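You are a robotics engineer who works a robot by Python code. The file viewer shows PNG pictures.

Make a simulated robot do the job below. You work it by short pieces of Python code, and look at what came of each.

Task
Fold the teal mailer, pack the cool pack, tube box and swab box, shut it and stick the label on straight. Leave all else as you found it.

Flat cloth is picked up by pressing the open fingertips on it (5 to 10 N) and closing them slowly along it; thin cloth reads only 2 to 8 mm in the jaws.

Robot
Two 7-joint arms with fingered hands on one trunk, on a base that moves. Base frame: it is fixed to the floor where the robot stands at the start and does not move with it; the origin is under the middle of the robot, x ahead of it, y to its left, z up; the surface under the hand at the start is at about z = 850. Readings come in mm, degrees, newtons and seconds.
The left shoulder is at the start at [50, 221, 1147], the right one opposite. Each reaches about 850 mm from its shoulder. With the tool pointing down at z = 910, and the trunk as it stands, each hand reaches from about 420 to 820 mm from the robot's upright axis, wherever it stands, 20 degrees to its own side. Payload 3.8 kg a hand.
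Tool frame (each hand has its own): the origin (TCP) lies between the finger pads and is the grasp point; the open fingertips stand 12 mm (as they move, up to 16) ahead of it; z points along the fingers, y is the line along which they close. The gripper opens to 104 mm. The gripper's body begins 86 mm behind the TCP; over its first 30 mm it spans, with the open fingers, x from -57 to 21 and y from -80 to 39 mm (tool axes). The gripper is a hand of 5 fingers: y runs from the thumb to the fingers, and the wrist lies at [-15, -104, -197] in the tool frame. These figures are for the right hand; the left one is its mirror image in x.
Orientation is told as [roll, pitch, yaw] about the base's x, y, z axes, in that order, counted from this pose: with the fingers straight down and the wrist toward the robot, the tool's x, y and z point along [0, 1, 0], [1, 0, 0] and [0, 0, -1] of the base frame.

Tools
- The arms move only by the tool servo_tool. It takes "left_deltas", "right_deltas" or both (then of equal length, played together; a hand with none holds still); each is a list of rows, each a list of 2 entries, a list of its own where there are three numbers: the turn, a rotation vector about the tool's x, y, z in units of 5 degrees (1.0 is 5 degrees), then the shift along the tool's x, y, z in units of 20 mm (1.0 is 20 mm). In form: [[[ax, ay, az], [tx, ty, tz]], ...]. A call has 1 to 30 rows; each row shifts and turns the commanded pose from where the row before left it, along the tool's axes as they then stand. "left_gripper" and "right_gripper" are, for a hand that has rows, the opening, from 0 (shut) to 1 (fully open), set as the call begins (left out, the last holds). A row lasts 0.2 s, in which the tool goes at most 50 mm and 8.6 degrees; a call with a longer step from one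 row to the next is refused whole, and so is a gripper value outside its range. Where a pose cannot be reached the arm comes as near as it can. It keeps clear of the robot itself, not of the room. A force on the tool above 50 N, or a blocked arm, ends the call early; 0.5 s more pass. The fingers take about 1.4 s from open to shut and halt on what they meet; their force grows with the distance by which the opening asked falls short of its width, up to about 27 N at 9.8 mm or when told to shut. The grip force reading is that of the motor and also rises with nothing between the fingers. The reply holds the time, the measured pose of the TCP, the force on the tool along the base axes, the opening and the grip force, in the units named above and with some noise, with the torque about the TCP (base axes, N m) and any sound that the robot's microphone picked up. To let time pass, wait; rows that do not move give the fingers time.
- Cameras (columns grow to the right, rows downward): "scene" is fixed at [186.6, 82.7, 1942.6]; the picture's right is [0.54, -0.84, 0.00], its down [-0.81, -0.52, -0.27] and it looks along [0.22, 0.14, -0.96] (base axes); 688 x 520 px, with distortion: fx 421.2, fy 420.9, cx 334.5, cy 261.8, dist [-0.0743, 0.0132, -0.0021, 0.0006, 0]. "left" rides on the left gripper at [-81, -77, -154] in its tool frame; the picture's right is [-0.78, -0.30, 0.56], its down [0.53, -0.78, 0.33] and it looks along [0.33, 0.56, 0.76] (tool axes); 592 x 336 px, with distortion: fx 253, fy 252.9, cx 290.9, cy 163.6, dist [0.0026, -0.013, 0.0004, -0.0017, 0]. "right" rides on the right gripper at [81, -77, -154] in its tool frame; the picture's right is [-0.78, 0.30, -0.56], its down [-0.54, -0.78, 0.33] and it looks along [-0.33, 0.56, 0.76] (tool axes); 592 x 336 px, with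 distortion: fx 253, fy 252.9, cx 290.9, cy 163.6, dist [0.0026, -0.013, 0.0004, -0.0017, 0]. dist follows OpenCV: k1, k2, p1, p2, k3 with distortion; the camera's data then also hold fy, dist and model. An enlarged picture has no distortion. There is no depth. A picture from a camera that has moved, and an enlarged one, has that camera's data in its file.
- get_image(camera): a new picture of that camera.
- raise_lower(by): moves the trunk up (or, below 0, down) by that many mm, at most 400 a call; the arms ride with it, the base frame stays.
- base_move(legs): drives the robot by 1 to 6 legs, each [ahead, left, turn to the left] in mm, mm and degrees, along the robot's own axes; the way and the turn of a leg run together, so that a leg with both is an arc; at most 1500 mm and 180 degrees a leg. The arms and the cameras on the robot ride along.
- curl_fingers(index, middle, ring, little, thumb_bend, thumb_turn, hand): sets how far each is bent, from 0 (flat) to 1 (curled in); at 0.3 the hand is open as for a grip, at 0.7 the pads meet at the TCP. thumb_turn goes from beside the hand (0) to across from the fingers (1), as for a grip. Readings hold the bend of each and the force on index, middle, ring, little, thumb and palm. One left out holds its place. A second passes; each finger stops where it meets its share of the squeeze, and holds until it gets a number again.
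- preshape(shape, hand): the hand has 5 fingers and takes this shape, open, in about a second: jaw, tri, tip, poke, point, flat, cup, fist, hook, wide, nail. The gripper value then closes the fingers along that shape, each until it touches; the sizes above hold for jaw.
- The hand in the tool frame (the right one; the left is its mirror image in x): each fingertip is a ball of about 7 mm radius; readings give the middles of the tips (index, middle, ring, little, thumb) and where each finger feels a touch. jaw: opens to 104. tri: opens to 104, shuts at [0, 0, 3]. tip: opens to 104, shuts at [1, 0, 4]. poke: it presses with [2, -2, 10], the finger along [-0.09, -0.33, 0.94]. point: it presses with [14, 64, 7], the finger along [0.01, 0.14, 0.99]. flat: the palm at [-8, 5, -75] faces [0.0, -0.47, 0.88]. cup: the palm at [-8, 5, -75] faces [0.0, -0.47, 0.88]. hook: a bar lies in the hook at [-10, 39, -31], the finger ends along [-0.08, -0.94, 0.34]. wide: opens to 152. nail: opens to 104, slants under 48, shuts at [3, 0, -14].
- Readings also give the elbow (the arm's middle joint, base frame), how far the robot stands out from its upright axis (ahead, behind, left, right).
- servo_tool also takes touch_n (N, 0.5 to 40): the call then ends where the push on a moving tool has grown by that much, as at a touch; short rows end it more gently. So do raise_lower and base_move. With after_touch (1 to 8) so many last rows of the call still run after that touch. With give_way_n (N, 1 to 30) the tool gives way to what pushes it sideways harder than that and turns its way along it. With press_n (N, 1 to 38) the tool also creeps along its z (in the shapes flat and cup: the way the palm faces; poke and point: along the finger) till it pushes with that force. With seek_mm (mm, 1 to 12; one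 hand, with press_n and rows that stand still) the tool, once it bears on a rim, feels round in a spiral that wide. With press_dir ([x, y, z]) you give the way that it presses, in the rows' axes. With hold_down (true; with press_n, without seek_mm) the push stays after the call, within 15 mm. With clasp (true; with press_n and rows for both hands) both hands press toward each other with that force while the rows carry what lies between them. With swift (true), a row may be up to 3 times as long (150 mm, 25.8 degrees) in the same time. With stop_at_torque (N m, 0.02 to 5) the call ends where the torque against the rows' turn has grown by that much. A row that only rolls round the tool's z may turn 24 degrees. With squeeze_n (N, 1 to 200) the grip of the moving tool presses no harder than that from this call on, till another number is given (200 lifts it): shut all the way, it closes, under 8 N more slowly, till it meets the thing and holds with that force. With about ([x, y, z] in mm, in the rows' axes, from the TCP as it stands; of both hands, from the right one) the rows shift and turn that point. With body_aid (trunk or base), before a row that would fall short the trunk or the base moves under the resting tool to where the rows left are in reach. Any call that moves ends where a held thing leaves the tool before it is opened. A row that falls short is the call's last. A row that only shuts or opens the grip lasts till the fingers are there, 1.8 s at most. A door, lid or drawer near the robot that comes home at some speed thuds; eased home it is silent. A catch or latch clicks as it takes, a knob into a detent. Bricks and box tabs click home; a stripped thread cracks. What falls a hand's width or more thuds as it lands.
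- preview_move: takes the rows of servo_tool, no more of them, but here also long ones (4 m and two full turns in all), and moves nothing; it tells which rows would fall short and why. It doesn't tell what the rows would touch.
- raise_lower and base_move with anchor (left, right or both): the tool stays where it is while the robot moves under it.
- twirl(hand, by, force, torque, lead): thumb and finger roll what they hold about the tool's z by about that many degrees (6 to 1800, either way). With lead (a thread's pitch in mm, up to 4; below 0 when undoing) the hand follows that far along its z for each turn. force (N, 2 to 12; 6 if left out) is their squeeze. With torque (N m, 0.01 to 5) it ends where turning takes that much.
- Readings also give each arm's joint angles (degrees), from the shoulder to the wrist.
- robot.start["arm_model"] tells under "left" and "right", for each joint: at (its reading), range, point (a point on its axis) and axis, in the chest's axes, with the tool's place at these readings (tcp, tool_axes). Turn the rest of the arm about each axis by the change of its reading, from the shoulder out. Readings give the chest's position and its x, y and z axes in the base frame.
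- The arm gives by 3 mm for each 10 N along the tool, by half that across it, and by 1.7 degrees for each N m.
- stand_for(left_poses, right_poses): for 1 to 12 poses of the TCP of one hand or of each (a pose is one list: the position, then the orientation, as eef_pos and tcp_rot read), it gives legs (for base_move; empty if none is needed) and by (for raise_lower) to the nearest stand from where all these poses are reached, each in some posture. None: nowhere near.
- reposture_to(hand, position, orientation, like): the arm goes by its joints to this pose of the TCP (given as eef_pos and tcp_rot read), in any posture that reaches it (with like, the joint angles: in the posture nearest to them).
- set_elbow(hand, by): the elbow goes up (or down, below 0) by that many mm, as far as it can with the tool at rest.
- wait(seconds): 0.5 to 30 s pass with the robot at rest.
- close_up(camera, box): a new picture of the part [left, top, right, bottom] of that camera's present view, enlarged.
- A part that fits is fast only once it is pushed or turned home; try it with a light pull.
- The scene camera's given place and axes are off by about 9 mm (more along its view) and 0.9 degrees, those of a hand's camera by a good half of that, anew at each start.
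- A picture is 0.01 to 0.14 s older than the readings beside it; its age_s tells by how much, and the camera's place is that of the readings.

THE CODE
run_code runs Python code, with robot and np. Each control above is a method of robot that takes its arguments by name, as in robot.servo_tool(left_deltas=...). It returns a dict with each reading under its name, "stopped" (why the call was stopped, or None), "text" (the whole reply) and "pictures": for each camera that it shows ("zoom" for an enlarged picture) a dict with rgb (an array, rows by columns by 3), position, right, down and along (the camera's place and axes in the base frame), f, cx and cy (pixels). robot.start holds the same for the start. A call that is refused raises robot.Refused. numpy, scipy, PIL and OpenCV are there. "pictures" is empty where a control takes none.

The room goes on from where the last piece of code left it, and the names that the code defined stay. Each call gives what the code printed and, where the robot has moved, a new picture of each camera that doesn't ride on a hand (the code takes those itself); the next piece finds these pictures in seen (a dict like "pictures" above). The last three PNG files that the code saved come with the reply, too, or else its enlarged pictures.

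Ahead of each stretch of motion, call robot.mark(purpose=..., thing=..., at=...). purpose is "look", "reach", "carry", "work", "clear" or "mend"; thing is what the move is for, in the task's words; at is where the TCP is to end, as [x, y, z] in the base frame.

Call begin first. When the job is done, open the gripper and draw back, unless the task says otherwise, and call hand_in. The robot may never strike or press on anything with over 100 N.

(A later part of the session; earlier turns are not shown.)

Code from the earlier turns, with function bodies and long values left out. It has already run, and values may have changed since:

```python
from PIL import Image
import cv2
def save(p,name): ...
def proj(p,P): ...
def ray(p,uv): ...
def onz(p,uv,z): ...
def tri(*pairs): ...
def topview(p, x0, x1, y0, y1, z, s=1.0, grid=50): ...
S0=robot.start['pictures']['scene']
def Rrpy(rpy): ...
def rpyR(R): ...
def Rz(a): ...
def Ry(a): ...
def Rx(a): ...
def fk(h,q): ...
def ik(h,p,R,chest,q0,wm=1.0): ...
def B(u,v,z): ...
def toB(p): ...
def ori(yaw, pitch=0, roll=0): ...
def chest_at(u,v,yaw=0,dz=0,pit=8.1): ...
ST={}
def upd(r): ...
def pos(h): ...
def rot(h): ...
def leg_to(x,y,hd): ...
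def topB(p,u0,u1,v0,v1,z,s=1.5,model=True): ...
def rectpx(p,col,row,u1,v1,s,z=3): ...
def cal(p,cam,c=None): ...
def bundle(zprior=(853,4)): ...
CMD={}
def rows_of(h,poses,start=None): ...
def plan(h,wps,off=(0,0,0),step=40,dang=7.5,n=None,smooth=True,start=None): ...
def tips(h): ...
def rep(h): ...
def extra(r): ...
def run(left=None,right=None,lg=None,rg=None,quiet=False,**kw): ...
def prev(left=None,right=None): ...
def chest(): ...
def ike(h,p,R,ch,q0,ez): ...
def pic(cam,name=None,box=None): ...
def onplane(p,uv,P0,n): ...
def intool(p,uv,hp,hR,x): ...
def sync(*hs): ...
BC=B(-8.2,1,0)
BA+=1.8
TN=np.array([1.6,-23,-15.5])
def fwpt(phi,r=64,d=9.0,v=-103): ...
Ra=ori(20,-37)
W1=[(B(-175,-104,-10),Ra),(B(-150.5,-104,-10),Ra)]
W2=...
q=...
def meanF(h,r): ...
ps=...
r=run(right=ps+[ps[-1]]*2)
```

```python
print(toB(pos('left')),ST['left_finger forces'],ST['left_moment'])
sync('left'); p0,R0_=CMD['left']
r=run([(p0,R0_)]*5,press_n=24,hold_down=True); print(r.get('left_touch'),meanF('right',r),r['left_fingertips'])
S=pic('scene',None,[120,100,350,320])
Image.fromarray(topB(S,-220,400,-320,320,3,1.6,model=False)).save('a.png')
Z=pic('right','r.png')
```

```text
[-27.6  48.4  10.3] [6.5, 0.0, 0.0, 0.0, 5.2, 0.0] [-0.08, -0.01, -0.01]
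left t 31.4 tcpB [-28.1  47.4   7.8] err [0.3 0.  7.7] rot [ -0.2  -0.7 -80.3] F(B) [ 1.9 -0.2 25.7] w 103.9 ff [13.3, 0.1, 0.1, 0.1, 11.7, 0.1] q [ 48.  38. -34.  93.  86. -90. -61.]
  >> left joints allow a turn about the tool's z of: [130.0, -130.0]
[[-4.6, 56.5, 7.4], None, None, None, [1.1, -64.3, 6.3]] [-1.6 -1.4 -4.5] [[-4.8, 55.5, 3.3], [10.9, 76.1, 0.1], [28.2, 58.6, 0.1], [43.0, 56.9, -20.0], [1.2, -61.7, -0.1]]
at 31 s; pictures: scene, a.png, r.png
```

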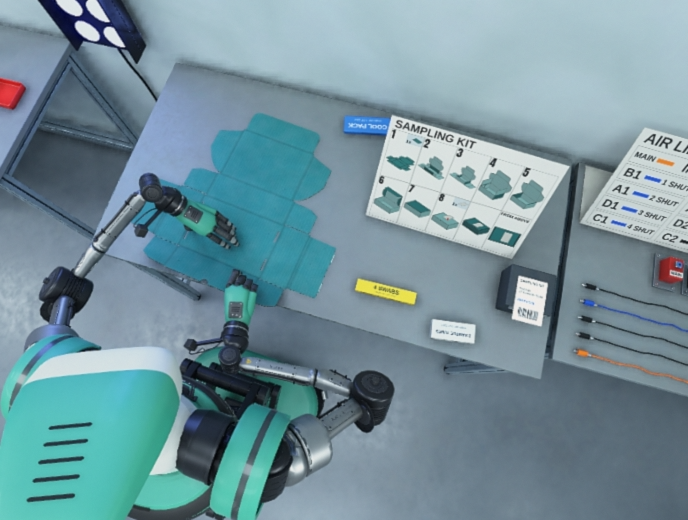

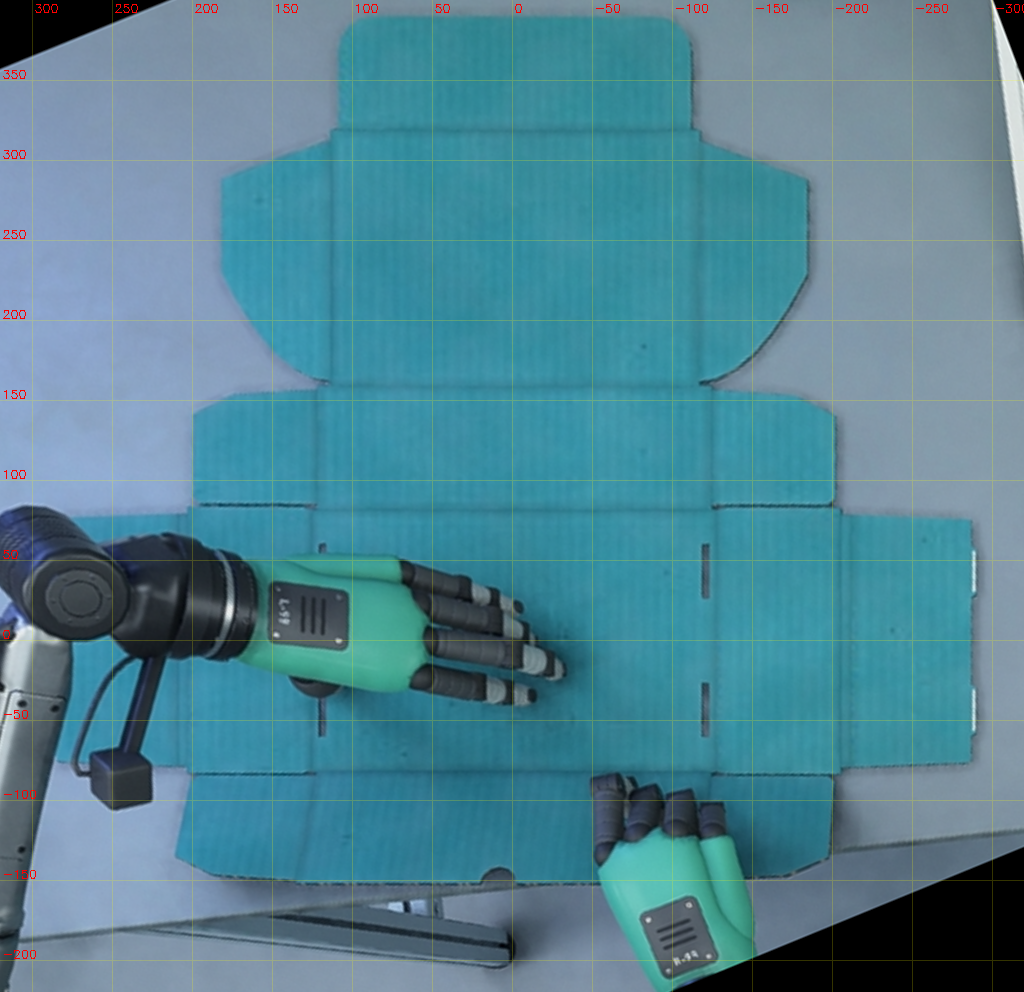

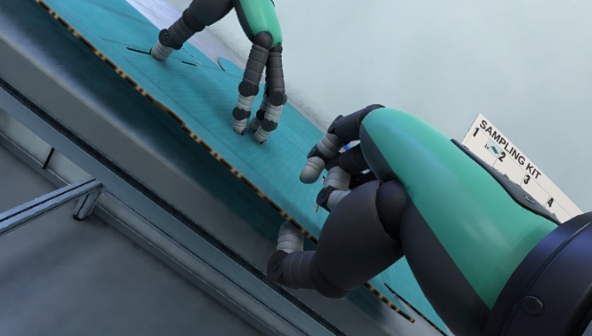

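```python
ps=plan('right',[(fwpt(35,63,v=-100),ori(20,-31)),(fwpt(50,62,v=-97),ori(20,-27)),(fwpt(70,62,v=-94),ori(20,-22)),(fwpt(90,62,v=-92),ori(20,-18))],off=TN,step=10)
r=run(right=ps+[ps[-1]]*2); print(toB(tips('right'))[[0,4]],r.get('right_touch'),meanF('right',r),meanF('left',r))
S=pic('scene',None,[120,170,350,330])
Image.fromarray(topB(S,-220,200,-320,320,3,1.6,model=False)).save('a.png')
Z=pic('right','r.png'); Z=pic('left','l.png')
```

```text
right t 33.5 tcpB [-68.2 -83.9  55.5] err [-1.8  0.5 -0.4] rot [ -0.1 -18.2  31. ] F(B) [-4.6 -0.2 -1.9] w 31.8 ff [0.0, 0.0, 0.1, 0.0, 4.4, 0.0] q [ 62.  34. -76. 131.  10. -85.  70.]
  >> right joints allow a turn about the tool's z of: [40.0, -250.0]
[[-51.8 -76.5  76.2]
 [-95.8 -91.   62.5]] [None, None, None, None, [-0.9, -18.2, -7.0]] [-4.6 -1.3 -1.5] [ 2.7 -0.1 23.9]
at 34 s; pictures: scene, a.png, r.png, l.png
```

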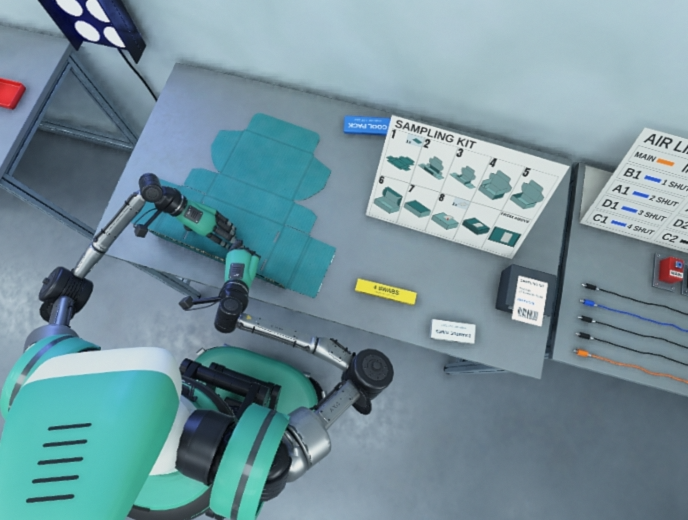

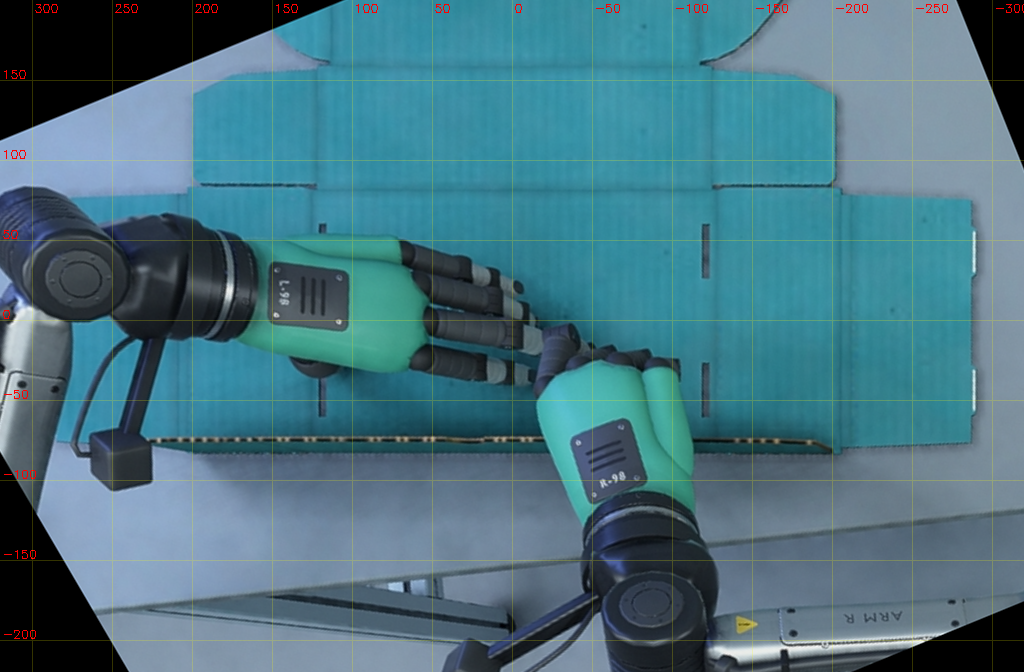

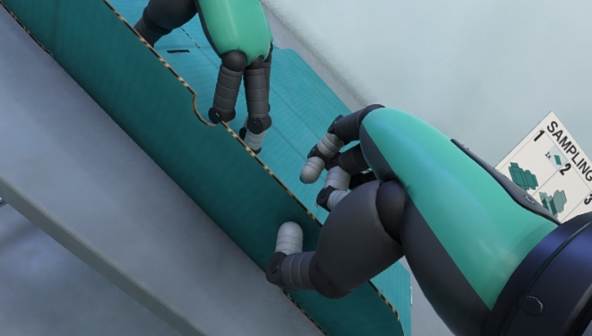

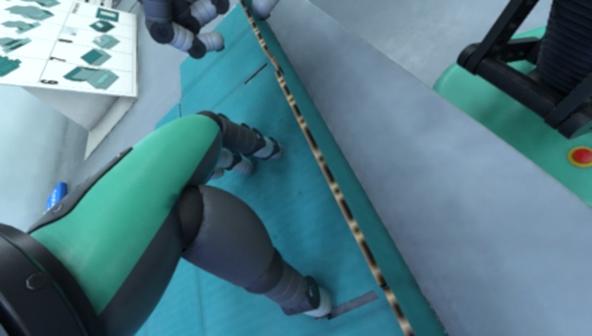

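```python
ps=plan('right',[(fwpt(100,62,v=-92),ori(20,-16)),(fwpt(107.5,62,v=-92),ori(20,-15))],off=TN,step=7)
r=run(right=ps+[ps[-1]]*2); print(toB(tips('right'))[[0,4]],meanF('right',r))
def wall_angle_prof(S,v0,v1,u0,u1):
    us=np.arange(u0,u1,0.25); vs=np.arange(v0,v1,1.0)
    U,V=np.meshgrid(us,vs,indexing='ij'); P=np.stack([U,V,np.full_like(U,3)],-1)@Rz(BA).T+BC
    uv=proj(S,P).astype(np.float32); im=cv2.remap(np.asarray(S['rgb']).astype(np.uint8),uv[...,0],uv[...,1],cv2.INTER_LINEAR).astype(float)
    sc=(im[...,0]-im[...,2]).mean(1); ua=us[np.argmax(sc)]; c=toB(S['position'])
    return ua,c
def fw_angle(v0=0,v1=100):
    S=pic('scene',None,[150,205,270,300]); ua,c=wall_angle_prof(S,v0,v1,-130,-40)
    ph=np.arange(40,135,0.1); u=-83-74.5*np.cos(np.radians(ph)); z=1.5+74.5*np.sin(np.radians(ph))
    return ph[np.argmin(abs(u+(u-c[0])*(z-3)/(c[2]-z)-ua))]
print(fw_angle(0,60))
ps=plan('right',[(fwpt(90,62,v=-92),ori(20,-18)),(fwpt(78,62,v=-92),ori(20,-20))],off=TN,step=10)
r=run(right=ps+[ps[-1]]*2); print(toB(tips('right'))[[0,4]],meanF('right',r)); print(fw_angle(0,60))
Z=pic('left','l.png')
```

```text
right t 34.8 tcpB [-47.4 -82.5  55.1] err [0.3 2.  0.8] rot [  0.2 -15.2  30.8] F(B) [-4.6 -0.1 -0.5] w 31.3 ff [0.1, 0.0, 0.0, 0.1, 3.6, 0.0] q [ 64.  33. -74. 126.  16. -83.  68.]
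  >> right joints allow a turn about the tool's z of: [40.0, -240.0]
[[-30.  -74.8  74.9]
 [-71.6 -89.5  63.5]] [-3.9  0.  -0.5]
110.70000000000101
right t 36.9 tcpB [-74.6 -82.1  55. ] err [4.2 2.2 1.4] rot [  0.  -19.9  30.9] F(B) [-0.7 -0.9 -0.2] w 31.5 ff [0.0, 0.0, 0.0, 0.0, 1.6, 0.0] q [ 62.  34. -78. 132.   7. -85.  72.]
  >> right joints allow a turn about the tool's z of: [40.0, -250.0]
[[ -58.8  -74.9   76.3]
 [-101.   -89.3   60.4]] [-1.   0.1  0. ]
80.90000000000057
at 37 s; pictures: scene, l.png
```

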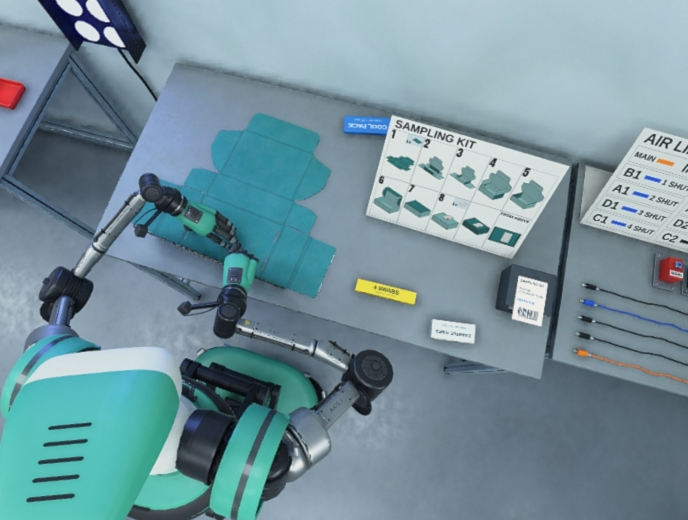

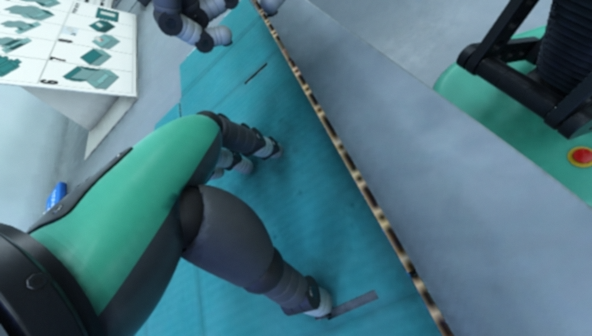

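```python
sync('right')
ps=plan('right',[(fwpt(68,62,11,v=-92),ori(20,-22)),(fwpt(60,62,11,v=-92),ori(20,-24))],off=TN,step=10)
r=run(right=ps+[ps[-1]]*2); print(toB(tips('right'))[[0,4]],meanF('right',r)); print(fw_angle(0,60))
Z=pic('right','r.png')
```

```text
right t 38.0 tcpB [-98.6 -83.7  44.4] err [-1.2  0.5 -0.5] rot [  0.2 -24.1  30.8] F(B) [-0.6 -0.5 -0.2] w 31.5 ff [0.1, 0.3, 0.1, 0.0, 0.1, 0.0] q [ 58.  35. -83. 136.  -4. -86.  75.]
  >> right joints allow a turn about the tool's z of: [70.0, -270.0]
[[ -84.2  -77.2   66.9]
 [-125.   -92.6   48.3]] [-0.2  0.3  0.1]
66.30000000000038
at 38 s; pictures: scene, r.png
```

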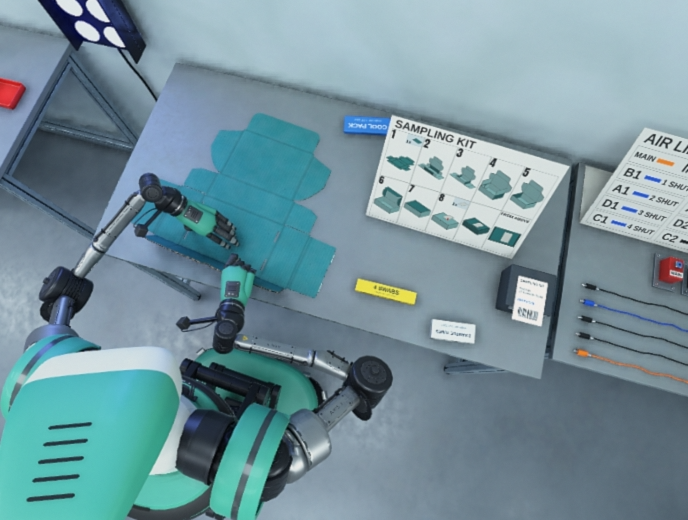

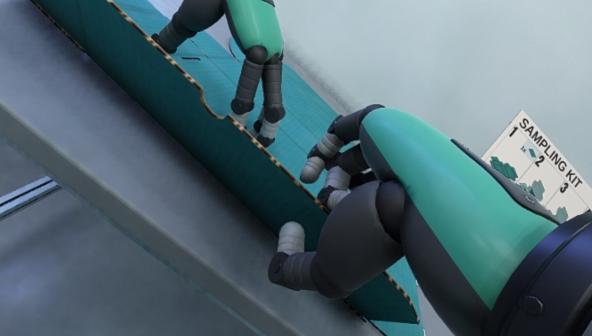

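```python
robot.mark(purpose='work',thing='base of the mailer, held farther back',at=[float(x) for x in B(24,45,9)])
sync('left'); Rh=CMD['left'][1]; print(toB(CMD['left'][0]),rpyR(Rh))
Lp=[(B(-27,47,14),Rh),(B(-12,46,22),Rh),(B(10,45,22),Rh),(B(24,45,17),Rh),(B(24,45,12),Rh)]
r=run(Lp); sync('left'); p0,R0_=CMD['left']
r=run([(p0+np.array([0,0,-4]),R0_)]*5,press_n=22,hold_down=True); print(r['left_touch'])
sync('right')
ps=plan('right',[(fwpt(80,62,v=-92),ori(20,-20)),(fwpt(100,62,v=-92),ori(20,-16)),(fwpt(115,60,10,v=-92),ori(20,-12)),(fwpt(130,58,11,v=-92),ori(20,-10))],off=TN,step=14)
prev(right=ps)
for P,R_ in [(fwpt(130,58,11,v=-92),ori(20,-10)),(fwpt(143,58,11,v=-92),ori(20,-10))]:
    print(toB(P-R_@TN+np.array(ST['right_fingertips'])@R_.T))
```

```text
[-28.6  47.5   0.7] [ -0.1  -0.5 -80.3]
left t 39.2 tcpB [-11.1  50.1  18.8] err [0. 0. 0.] rot [ -0.6  -0.4 -80.3] F(B) [-0.5 -0.3  0.6] w 95.7 ff [0.1, 0.0, 0.0, 0.1, 0.0, 0.0] q [ 52.  36. -34.  88.  85. -92. -62.]
STOPPED stopped in row 4 (left hand): the held thing left the tool; the commanded pose is now the measured one
  >> left joints allow a turn about the tool's z of: [120.0, -210.0]
  >> stopped in row 4 (left hand): the held thing left the tool; the commanded pose is now the measured one
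left t 40.4 tcpB [-9.6 48.5 10.8] err [-0.2  0.3  6.8] rot [ -0.4  -0.9 -80.2] F(B) [-1.3  1.6 22.5] w 97.5 ff [12.5, 0.0, 0.0, 0.0, 9.9, 0.0] q [ 51.  35. -34.  87.  85. -91. -63.]
  >> left joints allow a turn about the tool's z of: [120.0, -140.0]
[[-6.0, 54.3, 8.8], None, None, None, [-0.8, -64.0, 7.8]]
every row is in reach
right fingertips at the last pose, as now bent (base frame): [[350.0, 459.0, 911.0], [328.0, 434.0, 939.0], [332.0, 417.0, 946.0], [336.0, 406.0, 952.0], [310.0, 435.0, 904.0]]
[[ -10.8  -76.5   59.7]
 [ -37.5  -97.5   87.2]
 [ -37.2 -113.4   94.6]
 [ -33.8 -125.8   99.7]
 [ -54.6  -93.1   52.4]]
[[   0.1  -76.5   51.9]
 [ -26.6  -97.5   79.4]
 [ -26.4 -113.4   86.8]
 [ -22.9 -125.8   91.9]
 [ -43.7  -93.1   44.5]]
at 40 s; pictures: scene
```

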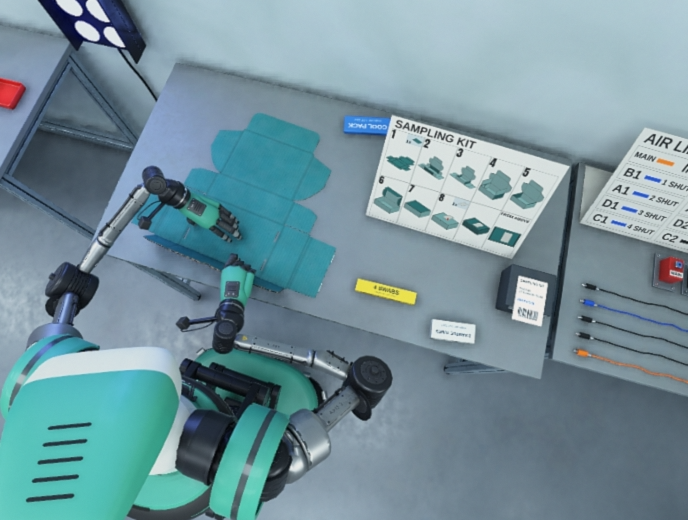

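```python
robot.mark(purpose='work',thing='front wall of the mailer',at=[float(x) for x in fwpt(138,58,10,v=-92)-ori(20,-10)@TN])
ps=plan('right',[(fwpt(80,62,v=-92),ori(20,-20)),(fwpt(100,62,v=-92),ori(20,-16)),(fwpt(115,60,10,v=-92),ori(20,-12)),(fwpt(128,58,10,v=-92),ori(20,-10)),(fwpt(139,58,10,v=-92),ori(20,-10))],off=TN,step=12)
r=run(right=ps+[ps[-1]]*2); print(toB(tips('right'))[[0,4]],meanF('right',r),meanF('left',r),r['left_finger forces'],r.get('right_touch'))
S=pic('scene',None,[120,170,350,330])
Image.fromarray(topB(S,-220,200,-320,320,3,1.6,model=False)).save('a.png')
Z=pic('right','r.png'); Z=pic('left','l.png')
```

```text
right t 42.5 tcpB [-23.  -84.4  39.3] err [-1.6  0.4  3.5] rot [  0.  -10.1  31.2] F(B) [-7.  -0.3  3.8] w 32.4 ff [0.1, 0.0, 0.0, 0.0, 7.5, 0.0] q [ 65.  31. -72. 119.  23. -80.  63.]
  >> right joints allow a turn about the tool's z of: [50.0, -220.0]
[[ -4.1 -76.   57.3]
 [-48.7 -90.8  50.1]] [-7.   0.2  2.6] [ 1.4  1.2 21. ] [13.6, 0.0, 0.0, 0.0, 9.2, 0.0] [None, None, None, None, [-1.2, -17.5, -7.9]]
at 43 s; pictures: scene, a.png, r.png, l.png
```

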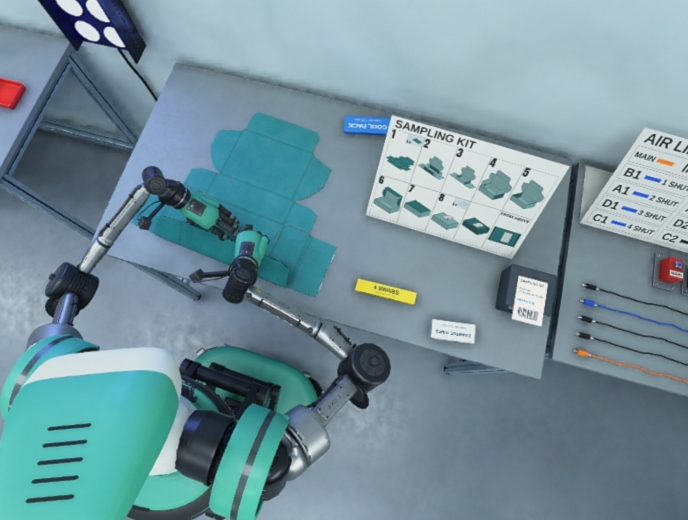

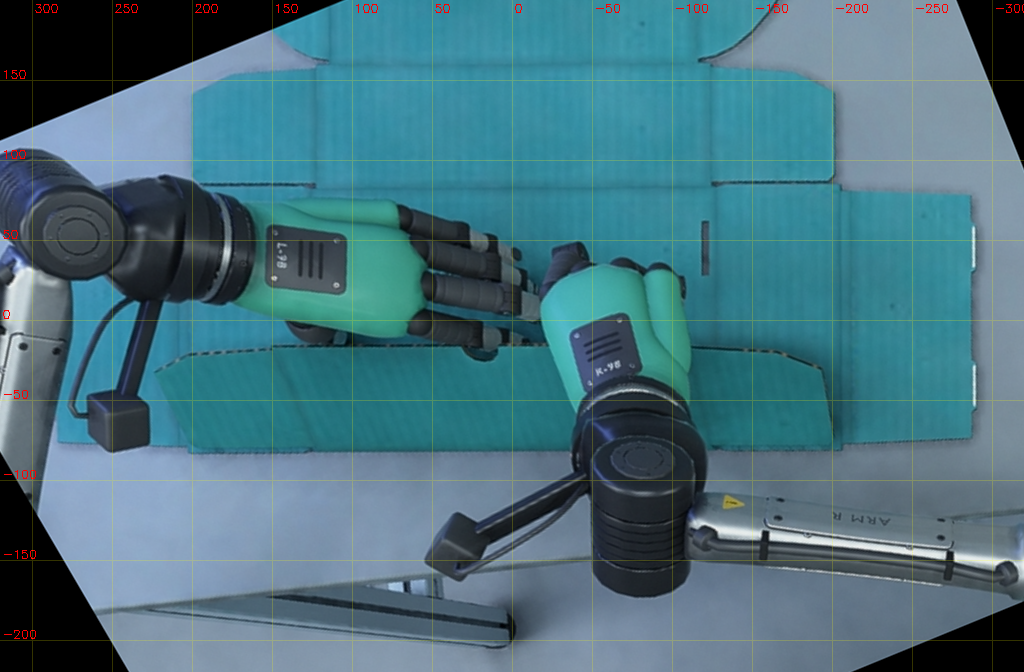

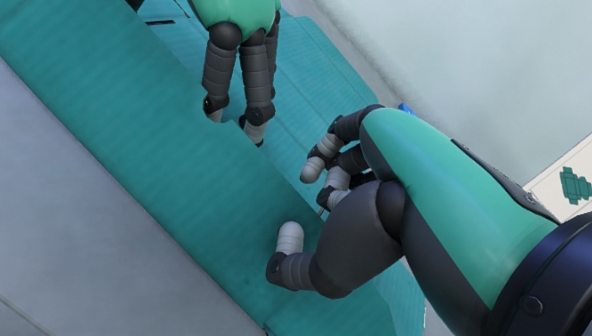

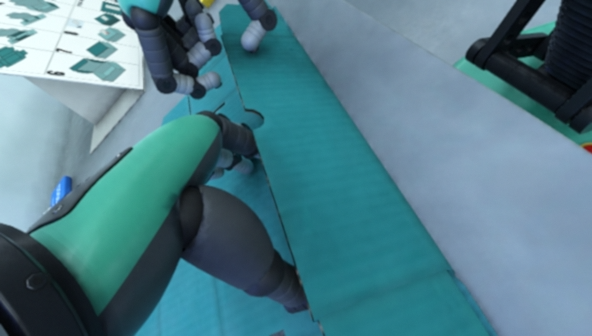

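```python
robot.mark(purpose='clear',thing='front wall of the mailer',at=[float(x) for x in B(-100,-110,110)-ori(30,-10)@TN])
ps=plan('right',[(fwpt(120,60,11,v=-92),ori(20,-12)),(fwpt(100,62,11,v=-92),ori(20,-14)),(fwpt(80,66,11,v=-94),ori(22,-14)),(B(-108,-100,90),ori(26,-12)),(B(-98,-115,108),ori(32,-10))],off=TN,step=18)
prev(right=ps)
r=run(right=ps); print(toB(tips('right'))[[0,4]],meanF('right',r)); print(fw_angle(10,70))
```

```text
every row is in reach
right fingertips at the last pose, as now bent (base frame): [[305.0, 436.0, 966.0], [290.0, 407.0, 994.0], [297.0, 391.0, 1002.0], [304.0, 381.0, 1007.0], [270.0, 405.0, 960.0]]
right t 44.3 tcpB [ -75.4 -102.    99. ] err [0.3 1.  2.3] rot [  0.  -10.2  43. ] F(B) [-0.   0.5 -0.4] w 31.7 ff [0.0, 0.1, 0.1, 0.1, 0.0, 0.0] q [ 67.  40. -66. 133.  36. -81.  55.]
  >> right joints allow a turn about the tool's z of: [110.0, -230.0]
[[ -58.6  -89.9  117. ]
 [ -97.4 -114.6  110. ]] [-0.   0.5 -0.4]
90.60000000000072
at 44 s; pictures: scene, 104_zoom.png
```

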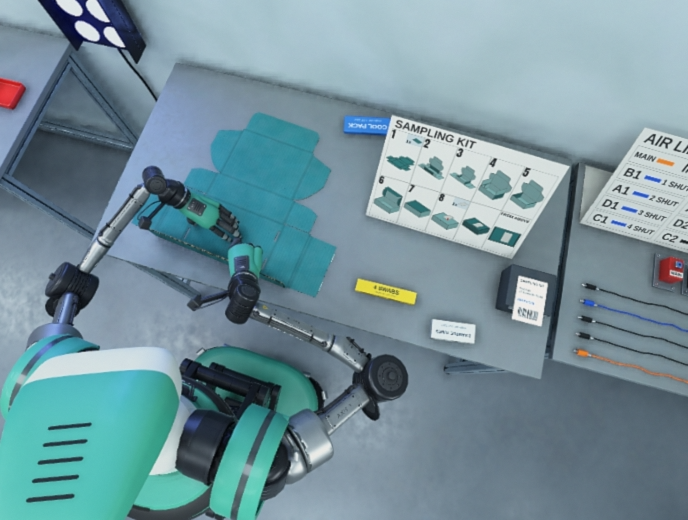

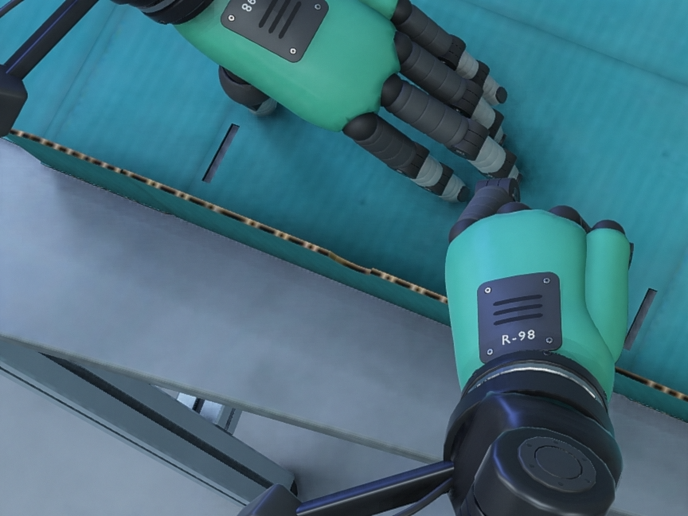

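```python
sync()
tf=np.array([-5,106,-25.])
Rw=ori(58,4); pw=B(100,-265,110)-Rw@tf
Lp=plan('left',[(B(-10,48,45),ori(-88)),(B(-20,40,98),ori(-72)),(B(-75,12,104),ori(-18)),(B(-83,5,88),ori(0)),(B(-83,5,54),ori(0),20)],step=35,dang=8)
Rp=plan('right',[(B(-40,-200,115),ori(45,-3)),(pw,Rw)],step=40)
print(len(Lp),len(Rp)); prev(Lp,Rp)
```

```text
14 7
every row is in reach
left fingertips at the last pose, as now bent (base frame): [[316.0, 531.0, 895.0], [336.0, 551.0, 900.0], [316.0, 564.0, 900.0], [311.0, 579.0, 919.0], [204.0, 513.0, 900.0]]
right fingertips at the last pose, as now bent (base frame): [[457.0, 218.0, 954.0], [459.0, 192.0, 989.0], [473.0, 183.0, 998.0], [484.0, 178.0, 1004.0], [442.0, 175.0, 959.0]]
at 44 s; pictures: scene
```

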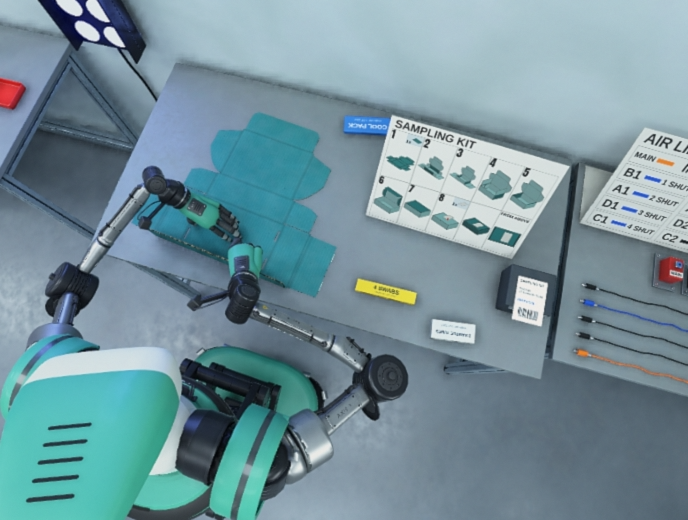

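```python
robot.mark(purpose='reach',thing='front wall of the mailer',at=[float(x) for x in Lp[-1][0]])
r=run(Lp[:7],Rp,lg=1.0)
if not r['stopped']:
    r=run(Lp[7:],lg=0.3)
if not r['stopped']:
    r=upd(robot.preshape(shape='flat',hand='right')); print(r['right_fingertips'],r['right_bend']); print(toB(tips('right'))); print(toB(tips('left')),r['left_fingertips'])
Z=pic('right','r.png'); Z=pic('left','l.png')
```

```text
left t 46.9 tcpB [-50.4  25.7  98.1] err [ 0.3  1.3 -3.2] rot [  0.    0.6 -31.4] F(B) [0.2 0.4 0.9] w 98.1 ff [0.0, 0.0, 0.0, 0.0, 0.1, 0.1] q [ 44.  45. -28. 123.  63. -85.   4.]
right t 46.9 tcpB [  36.1 -356.6   90.1] err [-2.7 -3.1 -2.4] rot [ 0.1  4.  68.8] F(B) [ 0.6 -0.2  0.1] w 31.7 ff [0.0, 0.0, 0.0, 0.0, 0.0, 0.0] q [ 68.  64. -53.  99.  93. -71. -25.]
  >> left joints allow a turn about the tool's z of: [180.0, -150.0]
  >> right joints allow a turn about the tool's z of: [190.0, -140.0]
left t 48.8 tcpB [-83.9   4.8  49.5] err [-0.9 -0.2 -4.5] rot [ 0.   0.5 10.7] F(B) [0.2 0.9 0.3] w 30.2 ff [0.1, 0.0, 0.0, 0.1, 0.0, 0.0] q [ 39.  41. -41. 135.  27. -98.  53.]
  >> left joints allow a turn about the tool's z of: [240.0, -20.0]
[[9.8, 92.0, -20.4], [-10.0, 99.5, -12.6], [-32.4, 88.1, -14.9], [-55.5, 66.5, -27.9], [47.7, 51.8, -45.1]] [0.04, 0.05, 0.09, 0.15, 0.35, 0.23]
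[[  77.6 -272.1  103.6]
 [  98.  -276.7   95.2]
 [ 111.  -298.1   98.3]
 [ 119.7 -327.9  112.7]
 [  25.2 -284.5  131.2]]
[[ -61.8   -1.5   44.3]
 [ -60.5   16.4   45.5]
 [ -60.3   31.5   49.9]
 [ -56.8   46.9   61.5]
 [-106.9    4.3   46. ]] [[-6.1, 21.8, 5.1], [11.8, 23.1, 3.9], [26.9, 23.2, -0.5], [42.3, 26.5, -12.1], [-0.4, -23.3, 3.8]]
at 50 s; pictures: scene, r.png, l.png
```

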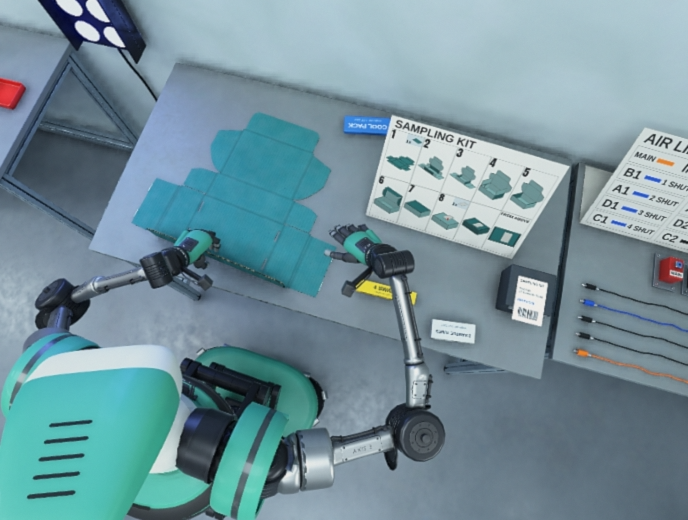

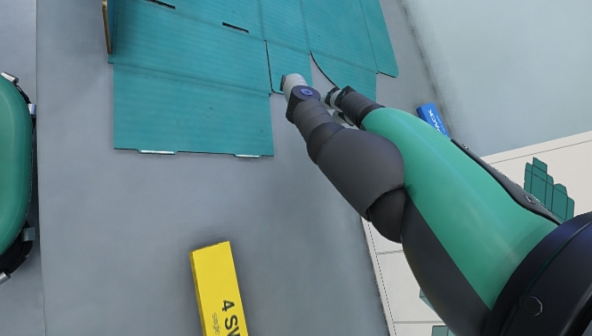

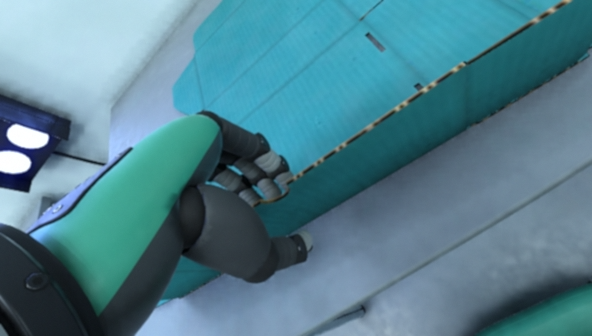

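```python
sync()
p0,R0_=CMD['left']
def Rb(ax,a): return Rz(BA)@{'u':Rx,'v':Ry,'z':Rz}[ax](a)@Rz(BA).T
def dB(u,v,z): return Rz(BA)@np.array([u,v,z],float)
Lend=(p0+dB(-45,0,36),Rb('z',-6)@Rb('u',-5)@R0_)
Lp=plan('left',[(p0+dB(-8,0,18),Rb('z',-1)@Rb('u',-2)@R0_),Lend],step=12)
prev(Lp)
```

```text
left hand would fall short: row 6 (row 6: joint 4 at its end (1 is at the shoulder); short by 9.0 mm and 1.0 degrees; the last pose is in reach with the trunk moved by 50.0 mm; with body_aid the robot looks for a place from which the rows are in reach)
left fingertips at the last pose, as now bent (base frame): [[241.0, 513.0, 932.0], [241.0, 530.0, 931.0], [240.0, 546.0, 934.0], [241.0, 562.0, 944.0], [196.0, 515.0, 933.0]]
at 50 s; pictures: scene
```

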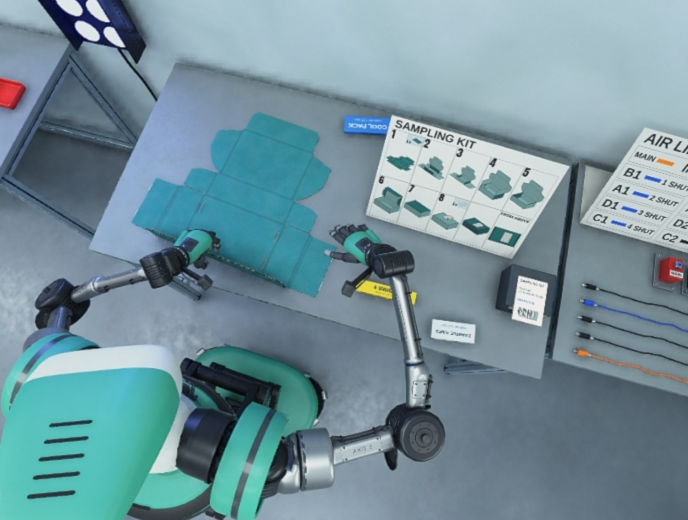

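```python
Lend=(p0+dB(-35,0,36),Rb('z',-8)@Rb('u',-5)@Rb('v',6)@R0_)
Lp=plan('left',[(p0+dB(-6,0,18),Rb('z',-1)@Rb('u',-2)@Rb('v',2)@R0_),Lend],step=12)
pv=robot.preview_move(left_deltas=rows_of('left',Lp)); print(pv['text'].split('\n')[0])
if 'every row' in pv['text']:
    robot.mark(purpose='work',thing='mailer, tilted by its front wall',at=[float(x) for x in Lend[0]])
    r=run([(p0,R0_)],lg=0.0,squeeze_n=20); print(r['left_gripper_force'])
    r=run(Lp)
    S=pic('scene',None,[120,100,370,330])
    Image.fromarray(topB(S,-220,400,-380,320,3,1.5,model=False)).save('a.png')
    Z=pic('right','r.png')
```

```text
every row is in reach
left t 51.5 tcpB [-83.5   4.6  49.5] err [ 0.1 -0.1 -0.1] rot [ 0.   0.5 10.7] F(B) [ 0.8 -0.2 -0.2] w 0.0 ff [10.4, 1.2, 3.3, 0.1, 14.6, 0.0] q [ 39.  41. -41. 135.  27. -98.  52.]
  >> left joints allow a turn about the tool's z of: [240.0, -20.0]
20.0
left t 53.1 tcpB [-118.9    3.9   83.8] err [-0.4 -0.8 -1.8] rot [-4.7  6.6  2.1] F(B) [ 0.7  0.7 -0.8] w 0.0 ff [13.5, 3.9, 1.0, 0.1, 18.1, 0.0] q [  40.   42.  -32.  139.   45. -101.   48.]
  >> left joints allow a turn about the tool's z of: [230.0, -110.0]
at 53 s; pictures: scene, a.png, r.png
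```

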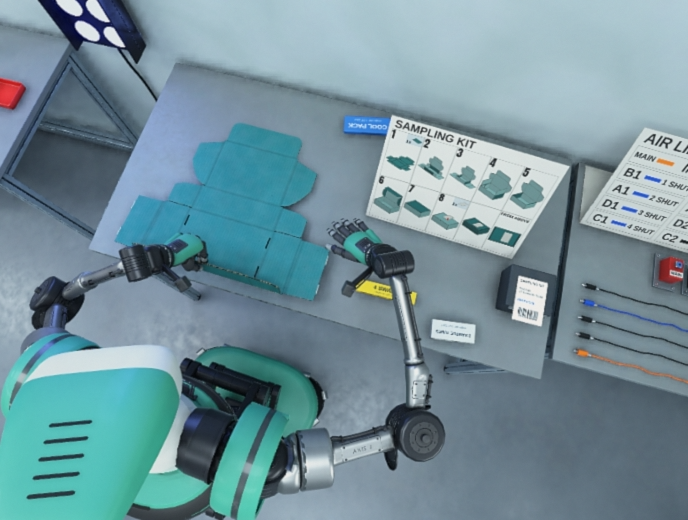

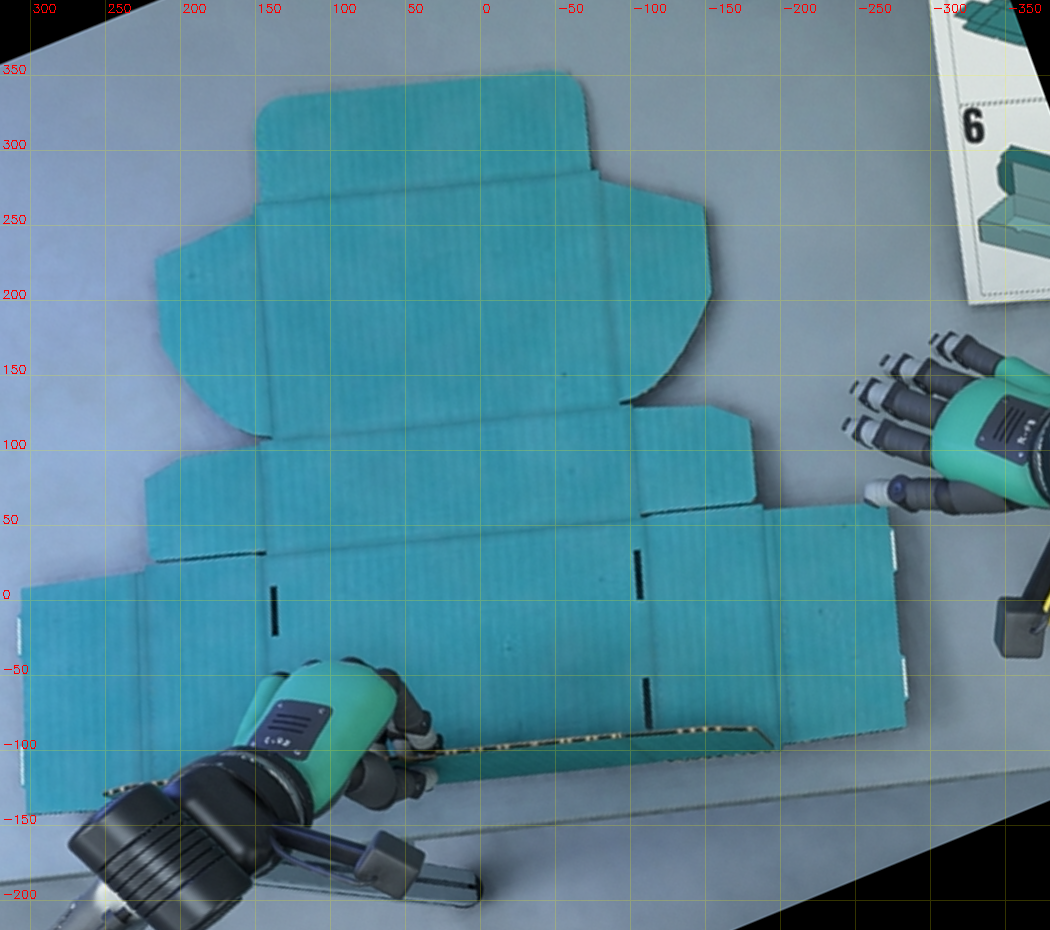

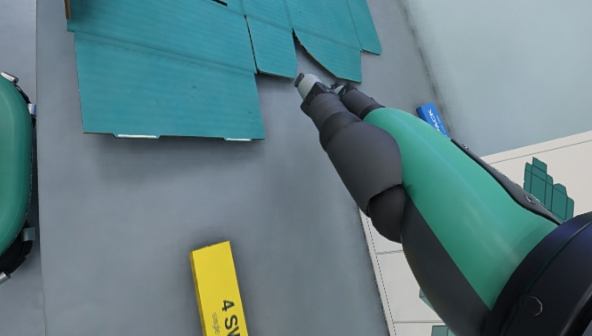

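```python
def rpx(p,col,row,u1,v1,s): return proj(p,B(u1-row/s,v1-col/s,3))
for n,a,b in [('itF',(905,727),(83,132)),('itB',(887,505),(264,138)),('dR2',(704,206),(361,82)),('tuck',(578,78),(381,52))]:
    X,e=tri((S,rpx(S,*a,400,380-60,1.5)),(Z,b)); print(n,toB(X),np.round(e,1))
p1,R1_=CMD['left']
Lend=(p1+dB(0,0,4),Rb('z',-15)@R1_)
Lp=plan('left',[Lend],dang=4); prev(Lp)
```

```text
itF [ -89.5 -287.3   36.7] [0.1 0.1]
itB [  57.6 -273.9   23.2] [0.1 0.1]
dR2 [ 261.1 -149.8    6.1] [0.3 0.3]
tuck [346.1 -64.2   4.1] [2. 2.]
every row is in reach
left fingertips at the last pose, as now bent (base frame): [[233.0, 513.0, 935.0], [233.0, 530.0, 937.0], [234.0, 546.0, 938.0], [240.0, 561.0, 948.0], [220.0, 520.0, 938.0]]
at 53 s; pictures: scene
```

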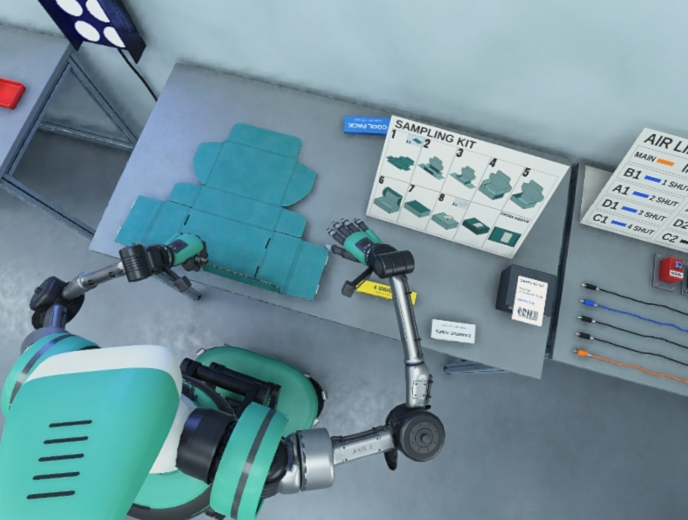

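```python
Lend=(p1+dB(3,0,46),Rb('z',-15)@R1_)
Lp=plan('left',[Lend],dang=3.5,step=12)
pv=robot.preview_move(left_deltas=rows_of('left',Lp)); print(pv['text'].split('\n')[0])
if 'every row' in pv['text']:
    robot.mark(purpose='work',thing='mailer, tilted by its front wall',at=[float(x) for x in Lend[0]])
    r=run(Lp)
    S=pic('scene',None,[120,100,370,330])
    Image.fromarray(topB(S,-220,400,-380,320,3,1.5,model=False)).save('a.png')
    Z=pic('right','r.png')
```

```text
every row is in reach
left t 54.6 tcpB [-116.     5.9  132.1] err [-0.4  1.2  0.5] rot [ -4.9   6.5 -13.1] F(B) [ 0.2  0.3 -0.6] w 0.0 ff [13.8, 4.7, 0.6, 0.0, 18.9, 0.0] q [  48.   43.  -28.  135.   61. -101.   35.]
  >> left joints allow a turn about the tool's z of: [210.0, -160.0]
at 55 s; pictures: scene, a.png, r.png
```

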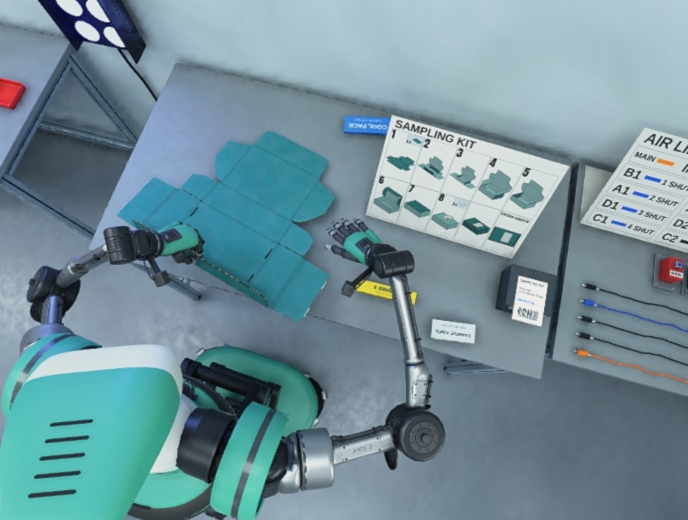

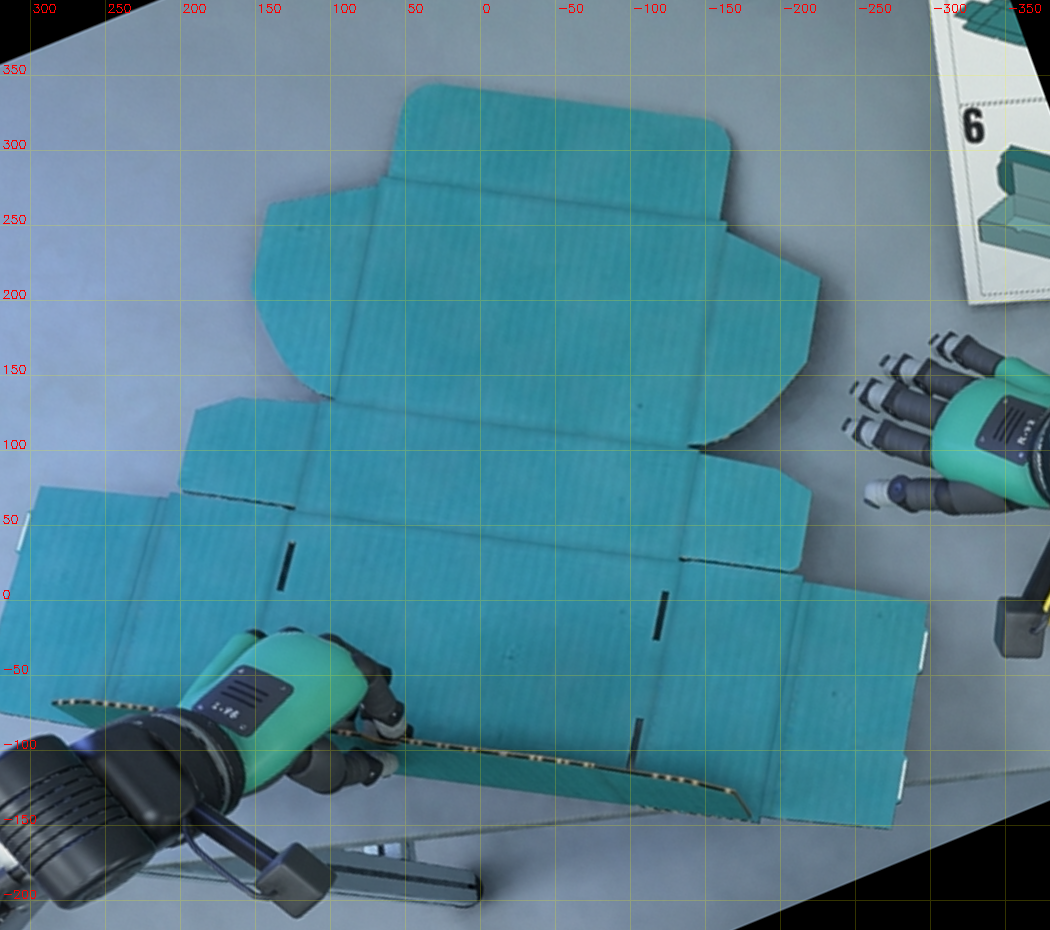

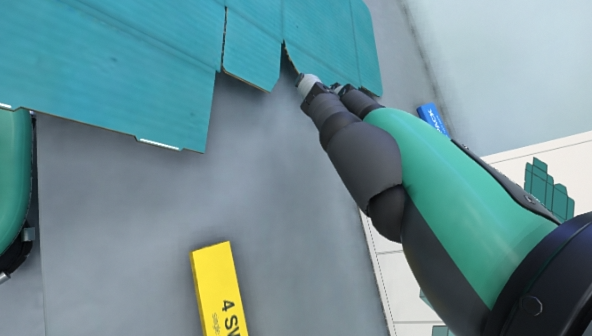

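```python
for n,a,b in [('itB',(927,602),(203,152)),('ear2',(811,490),(271,91)),('dR2',(820,277),(381,96)),('BRslit',(680,558),(226,6))]:
    X,e=tri((S,rpx(S,*a,400,320,1.5)),(Z,b)); print(n,toB(X),np.round(e,1))
for n,a,z in [('dR3',(807,362),27),('dR4',(690,446),40),('itF',(891,828),80),('lidR',(727,221),12),('lidL',(381,178),12),('BL',(294,509),55)]:
    print(n,toB(onz(S,rpx(S,*a,400,320,1.5),850+z)))
print(toB(tips('right')))
for uv in [(355,289),(358,278),(416,292),(413,304),(366,215),(391,116)]: print(toB(onz(cal(S0,'scene'),uv,870)),toB(onz(cal(S0,'scene'),uv,850)))
```

```text
itB [ -13.5 -303.5   54.8] [0.6 0.6]
ear2 [  61.9 -227.5   41.9] [0.1 0.1]
dR2 [ 177.3 -240.    90.9] [2.2 2.2]
BRslit [  16.  -145.6   50.9] [0. 0.]
dR3 [ 149.9 -222.3   27. ]
dR4 [  91.  -149.3   40. ]
itF [-158.7 -284.    80. ]
lidR [ 248.6 -166.7   12. ]
lidL [277.   62.1  12. ]
BL [46.2 98.5 55. ]
[[  79.5 -268.1  107.9]
 [ 103.  -271.5  102.6]
 [ 116.6 -288.8  107.1]
 [ 124.3 -319.9  120.7]
 [  34.1 -283.7  133.1]]
[ -15.7 -377.4   20. ] [ -11.4 -376.7    0. ]
[  15.1 -373.8   20. ] [  19.9 -373.     0. ]
[  37.5 -529.4   20. ] [  42.8 -531.4    0. ]
[   4.3 -532.8   20. ] [   9.  -534.9    0. ]
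[ 190.4 -328.7   20. ] [ 198.5 -327.1    0. ]
[ 516.7 -283.5   20. ] [ 530.8 -281.     0. ]
at 55 s; pictures: none, as the robot has not moved
```

```python
sync('right'); TM=np.array([-10,99.5,-12.6])
Ru=ori(75,-17)
wp=[(B(118,-258,50),ori(70,-10)),(B(125,-248,16),Ru,20)]
ps=plan('right',wp,off=TM,step=25); prev(right=ps)
robot.mark(purpose='reach',thing='lid of the mailer, from below',at=[float(x) for x in B(168,-172,10.5)-Ru@TM])
r=run(right=ps); print(toB(tips('right')))
Z=pic('right','r.png'); Z=pic('right','b.png',[220,40,440,165])
```

```text
every row is in reach
right fingertips at the last pose, as now bent (base frame): [[496.0, 312.0, 879.0], [519.0, 322.0, 877.0], [539.0, 311.0, 879.0], [560.0, 284.0, 885.0], [463.0, 271.0, 889.0]]
right t 56.4 tcpB [  94.  -333.   -21.9] err [2.3 0.8 3.2] rot [ -0.4 -17.   85.7] F(B) [-0.4 -0.  -0.2] w 0.0 ff [0.0, 0.0, 0.0, 0.0, 0.1, 0.0] q [ 55.  49. -48.  69. 114. -64. -74.]
  >> right joints allow a turn about the tool's z of: [40.0, -60.0]
[[ 105.7 -248.7   30.2]
 [ 129.6 -243.9   29. ]
 [ 148.4 -257.5   29.8]
 [ 162.7 -288.4   35.5]
 [  65.  -283.1   39.9]]
at 56 s; pictures: scene, r.png, b.png
```

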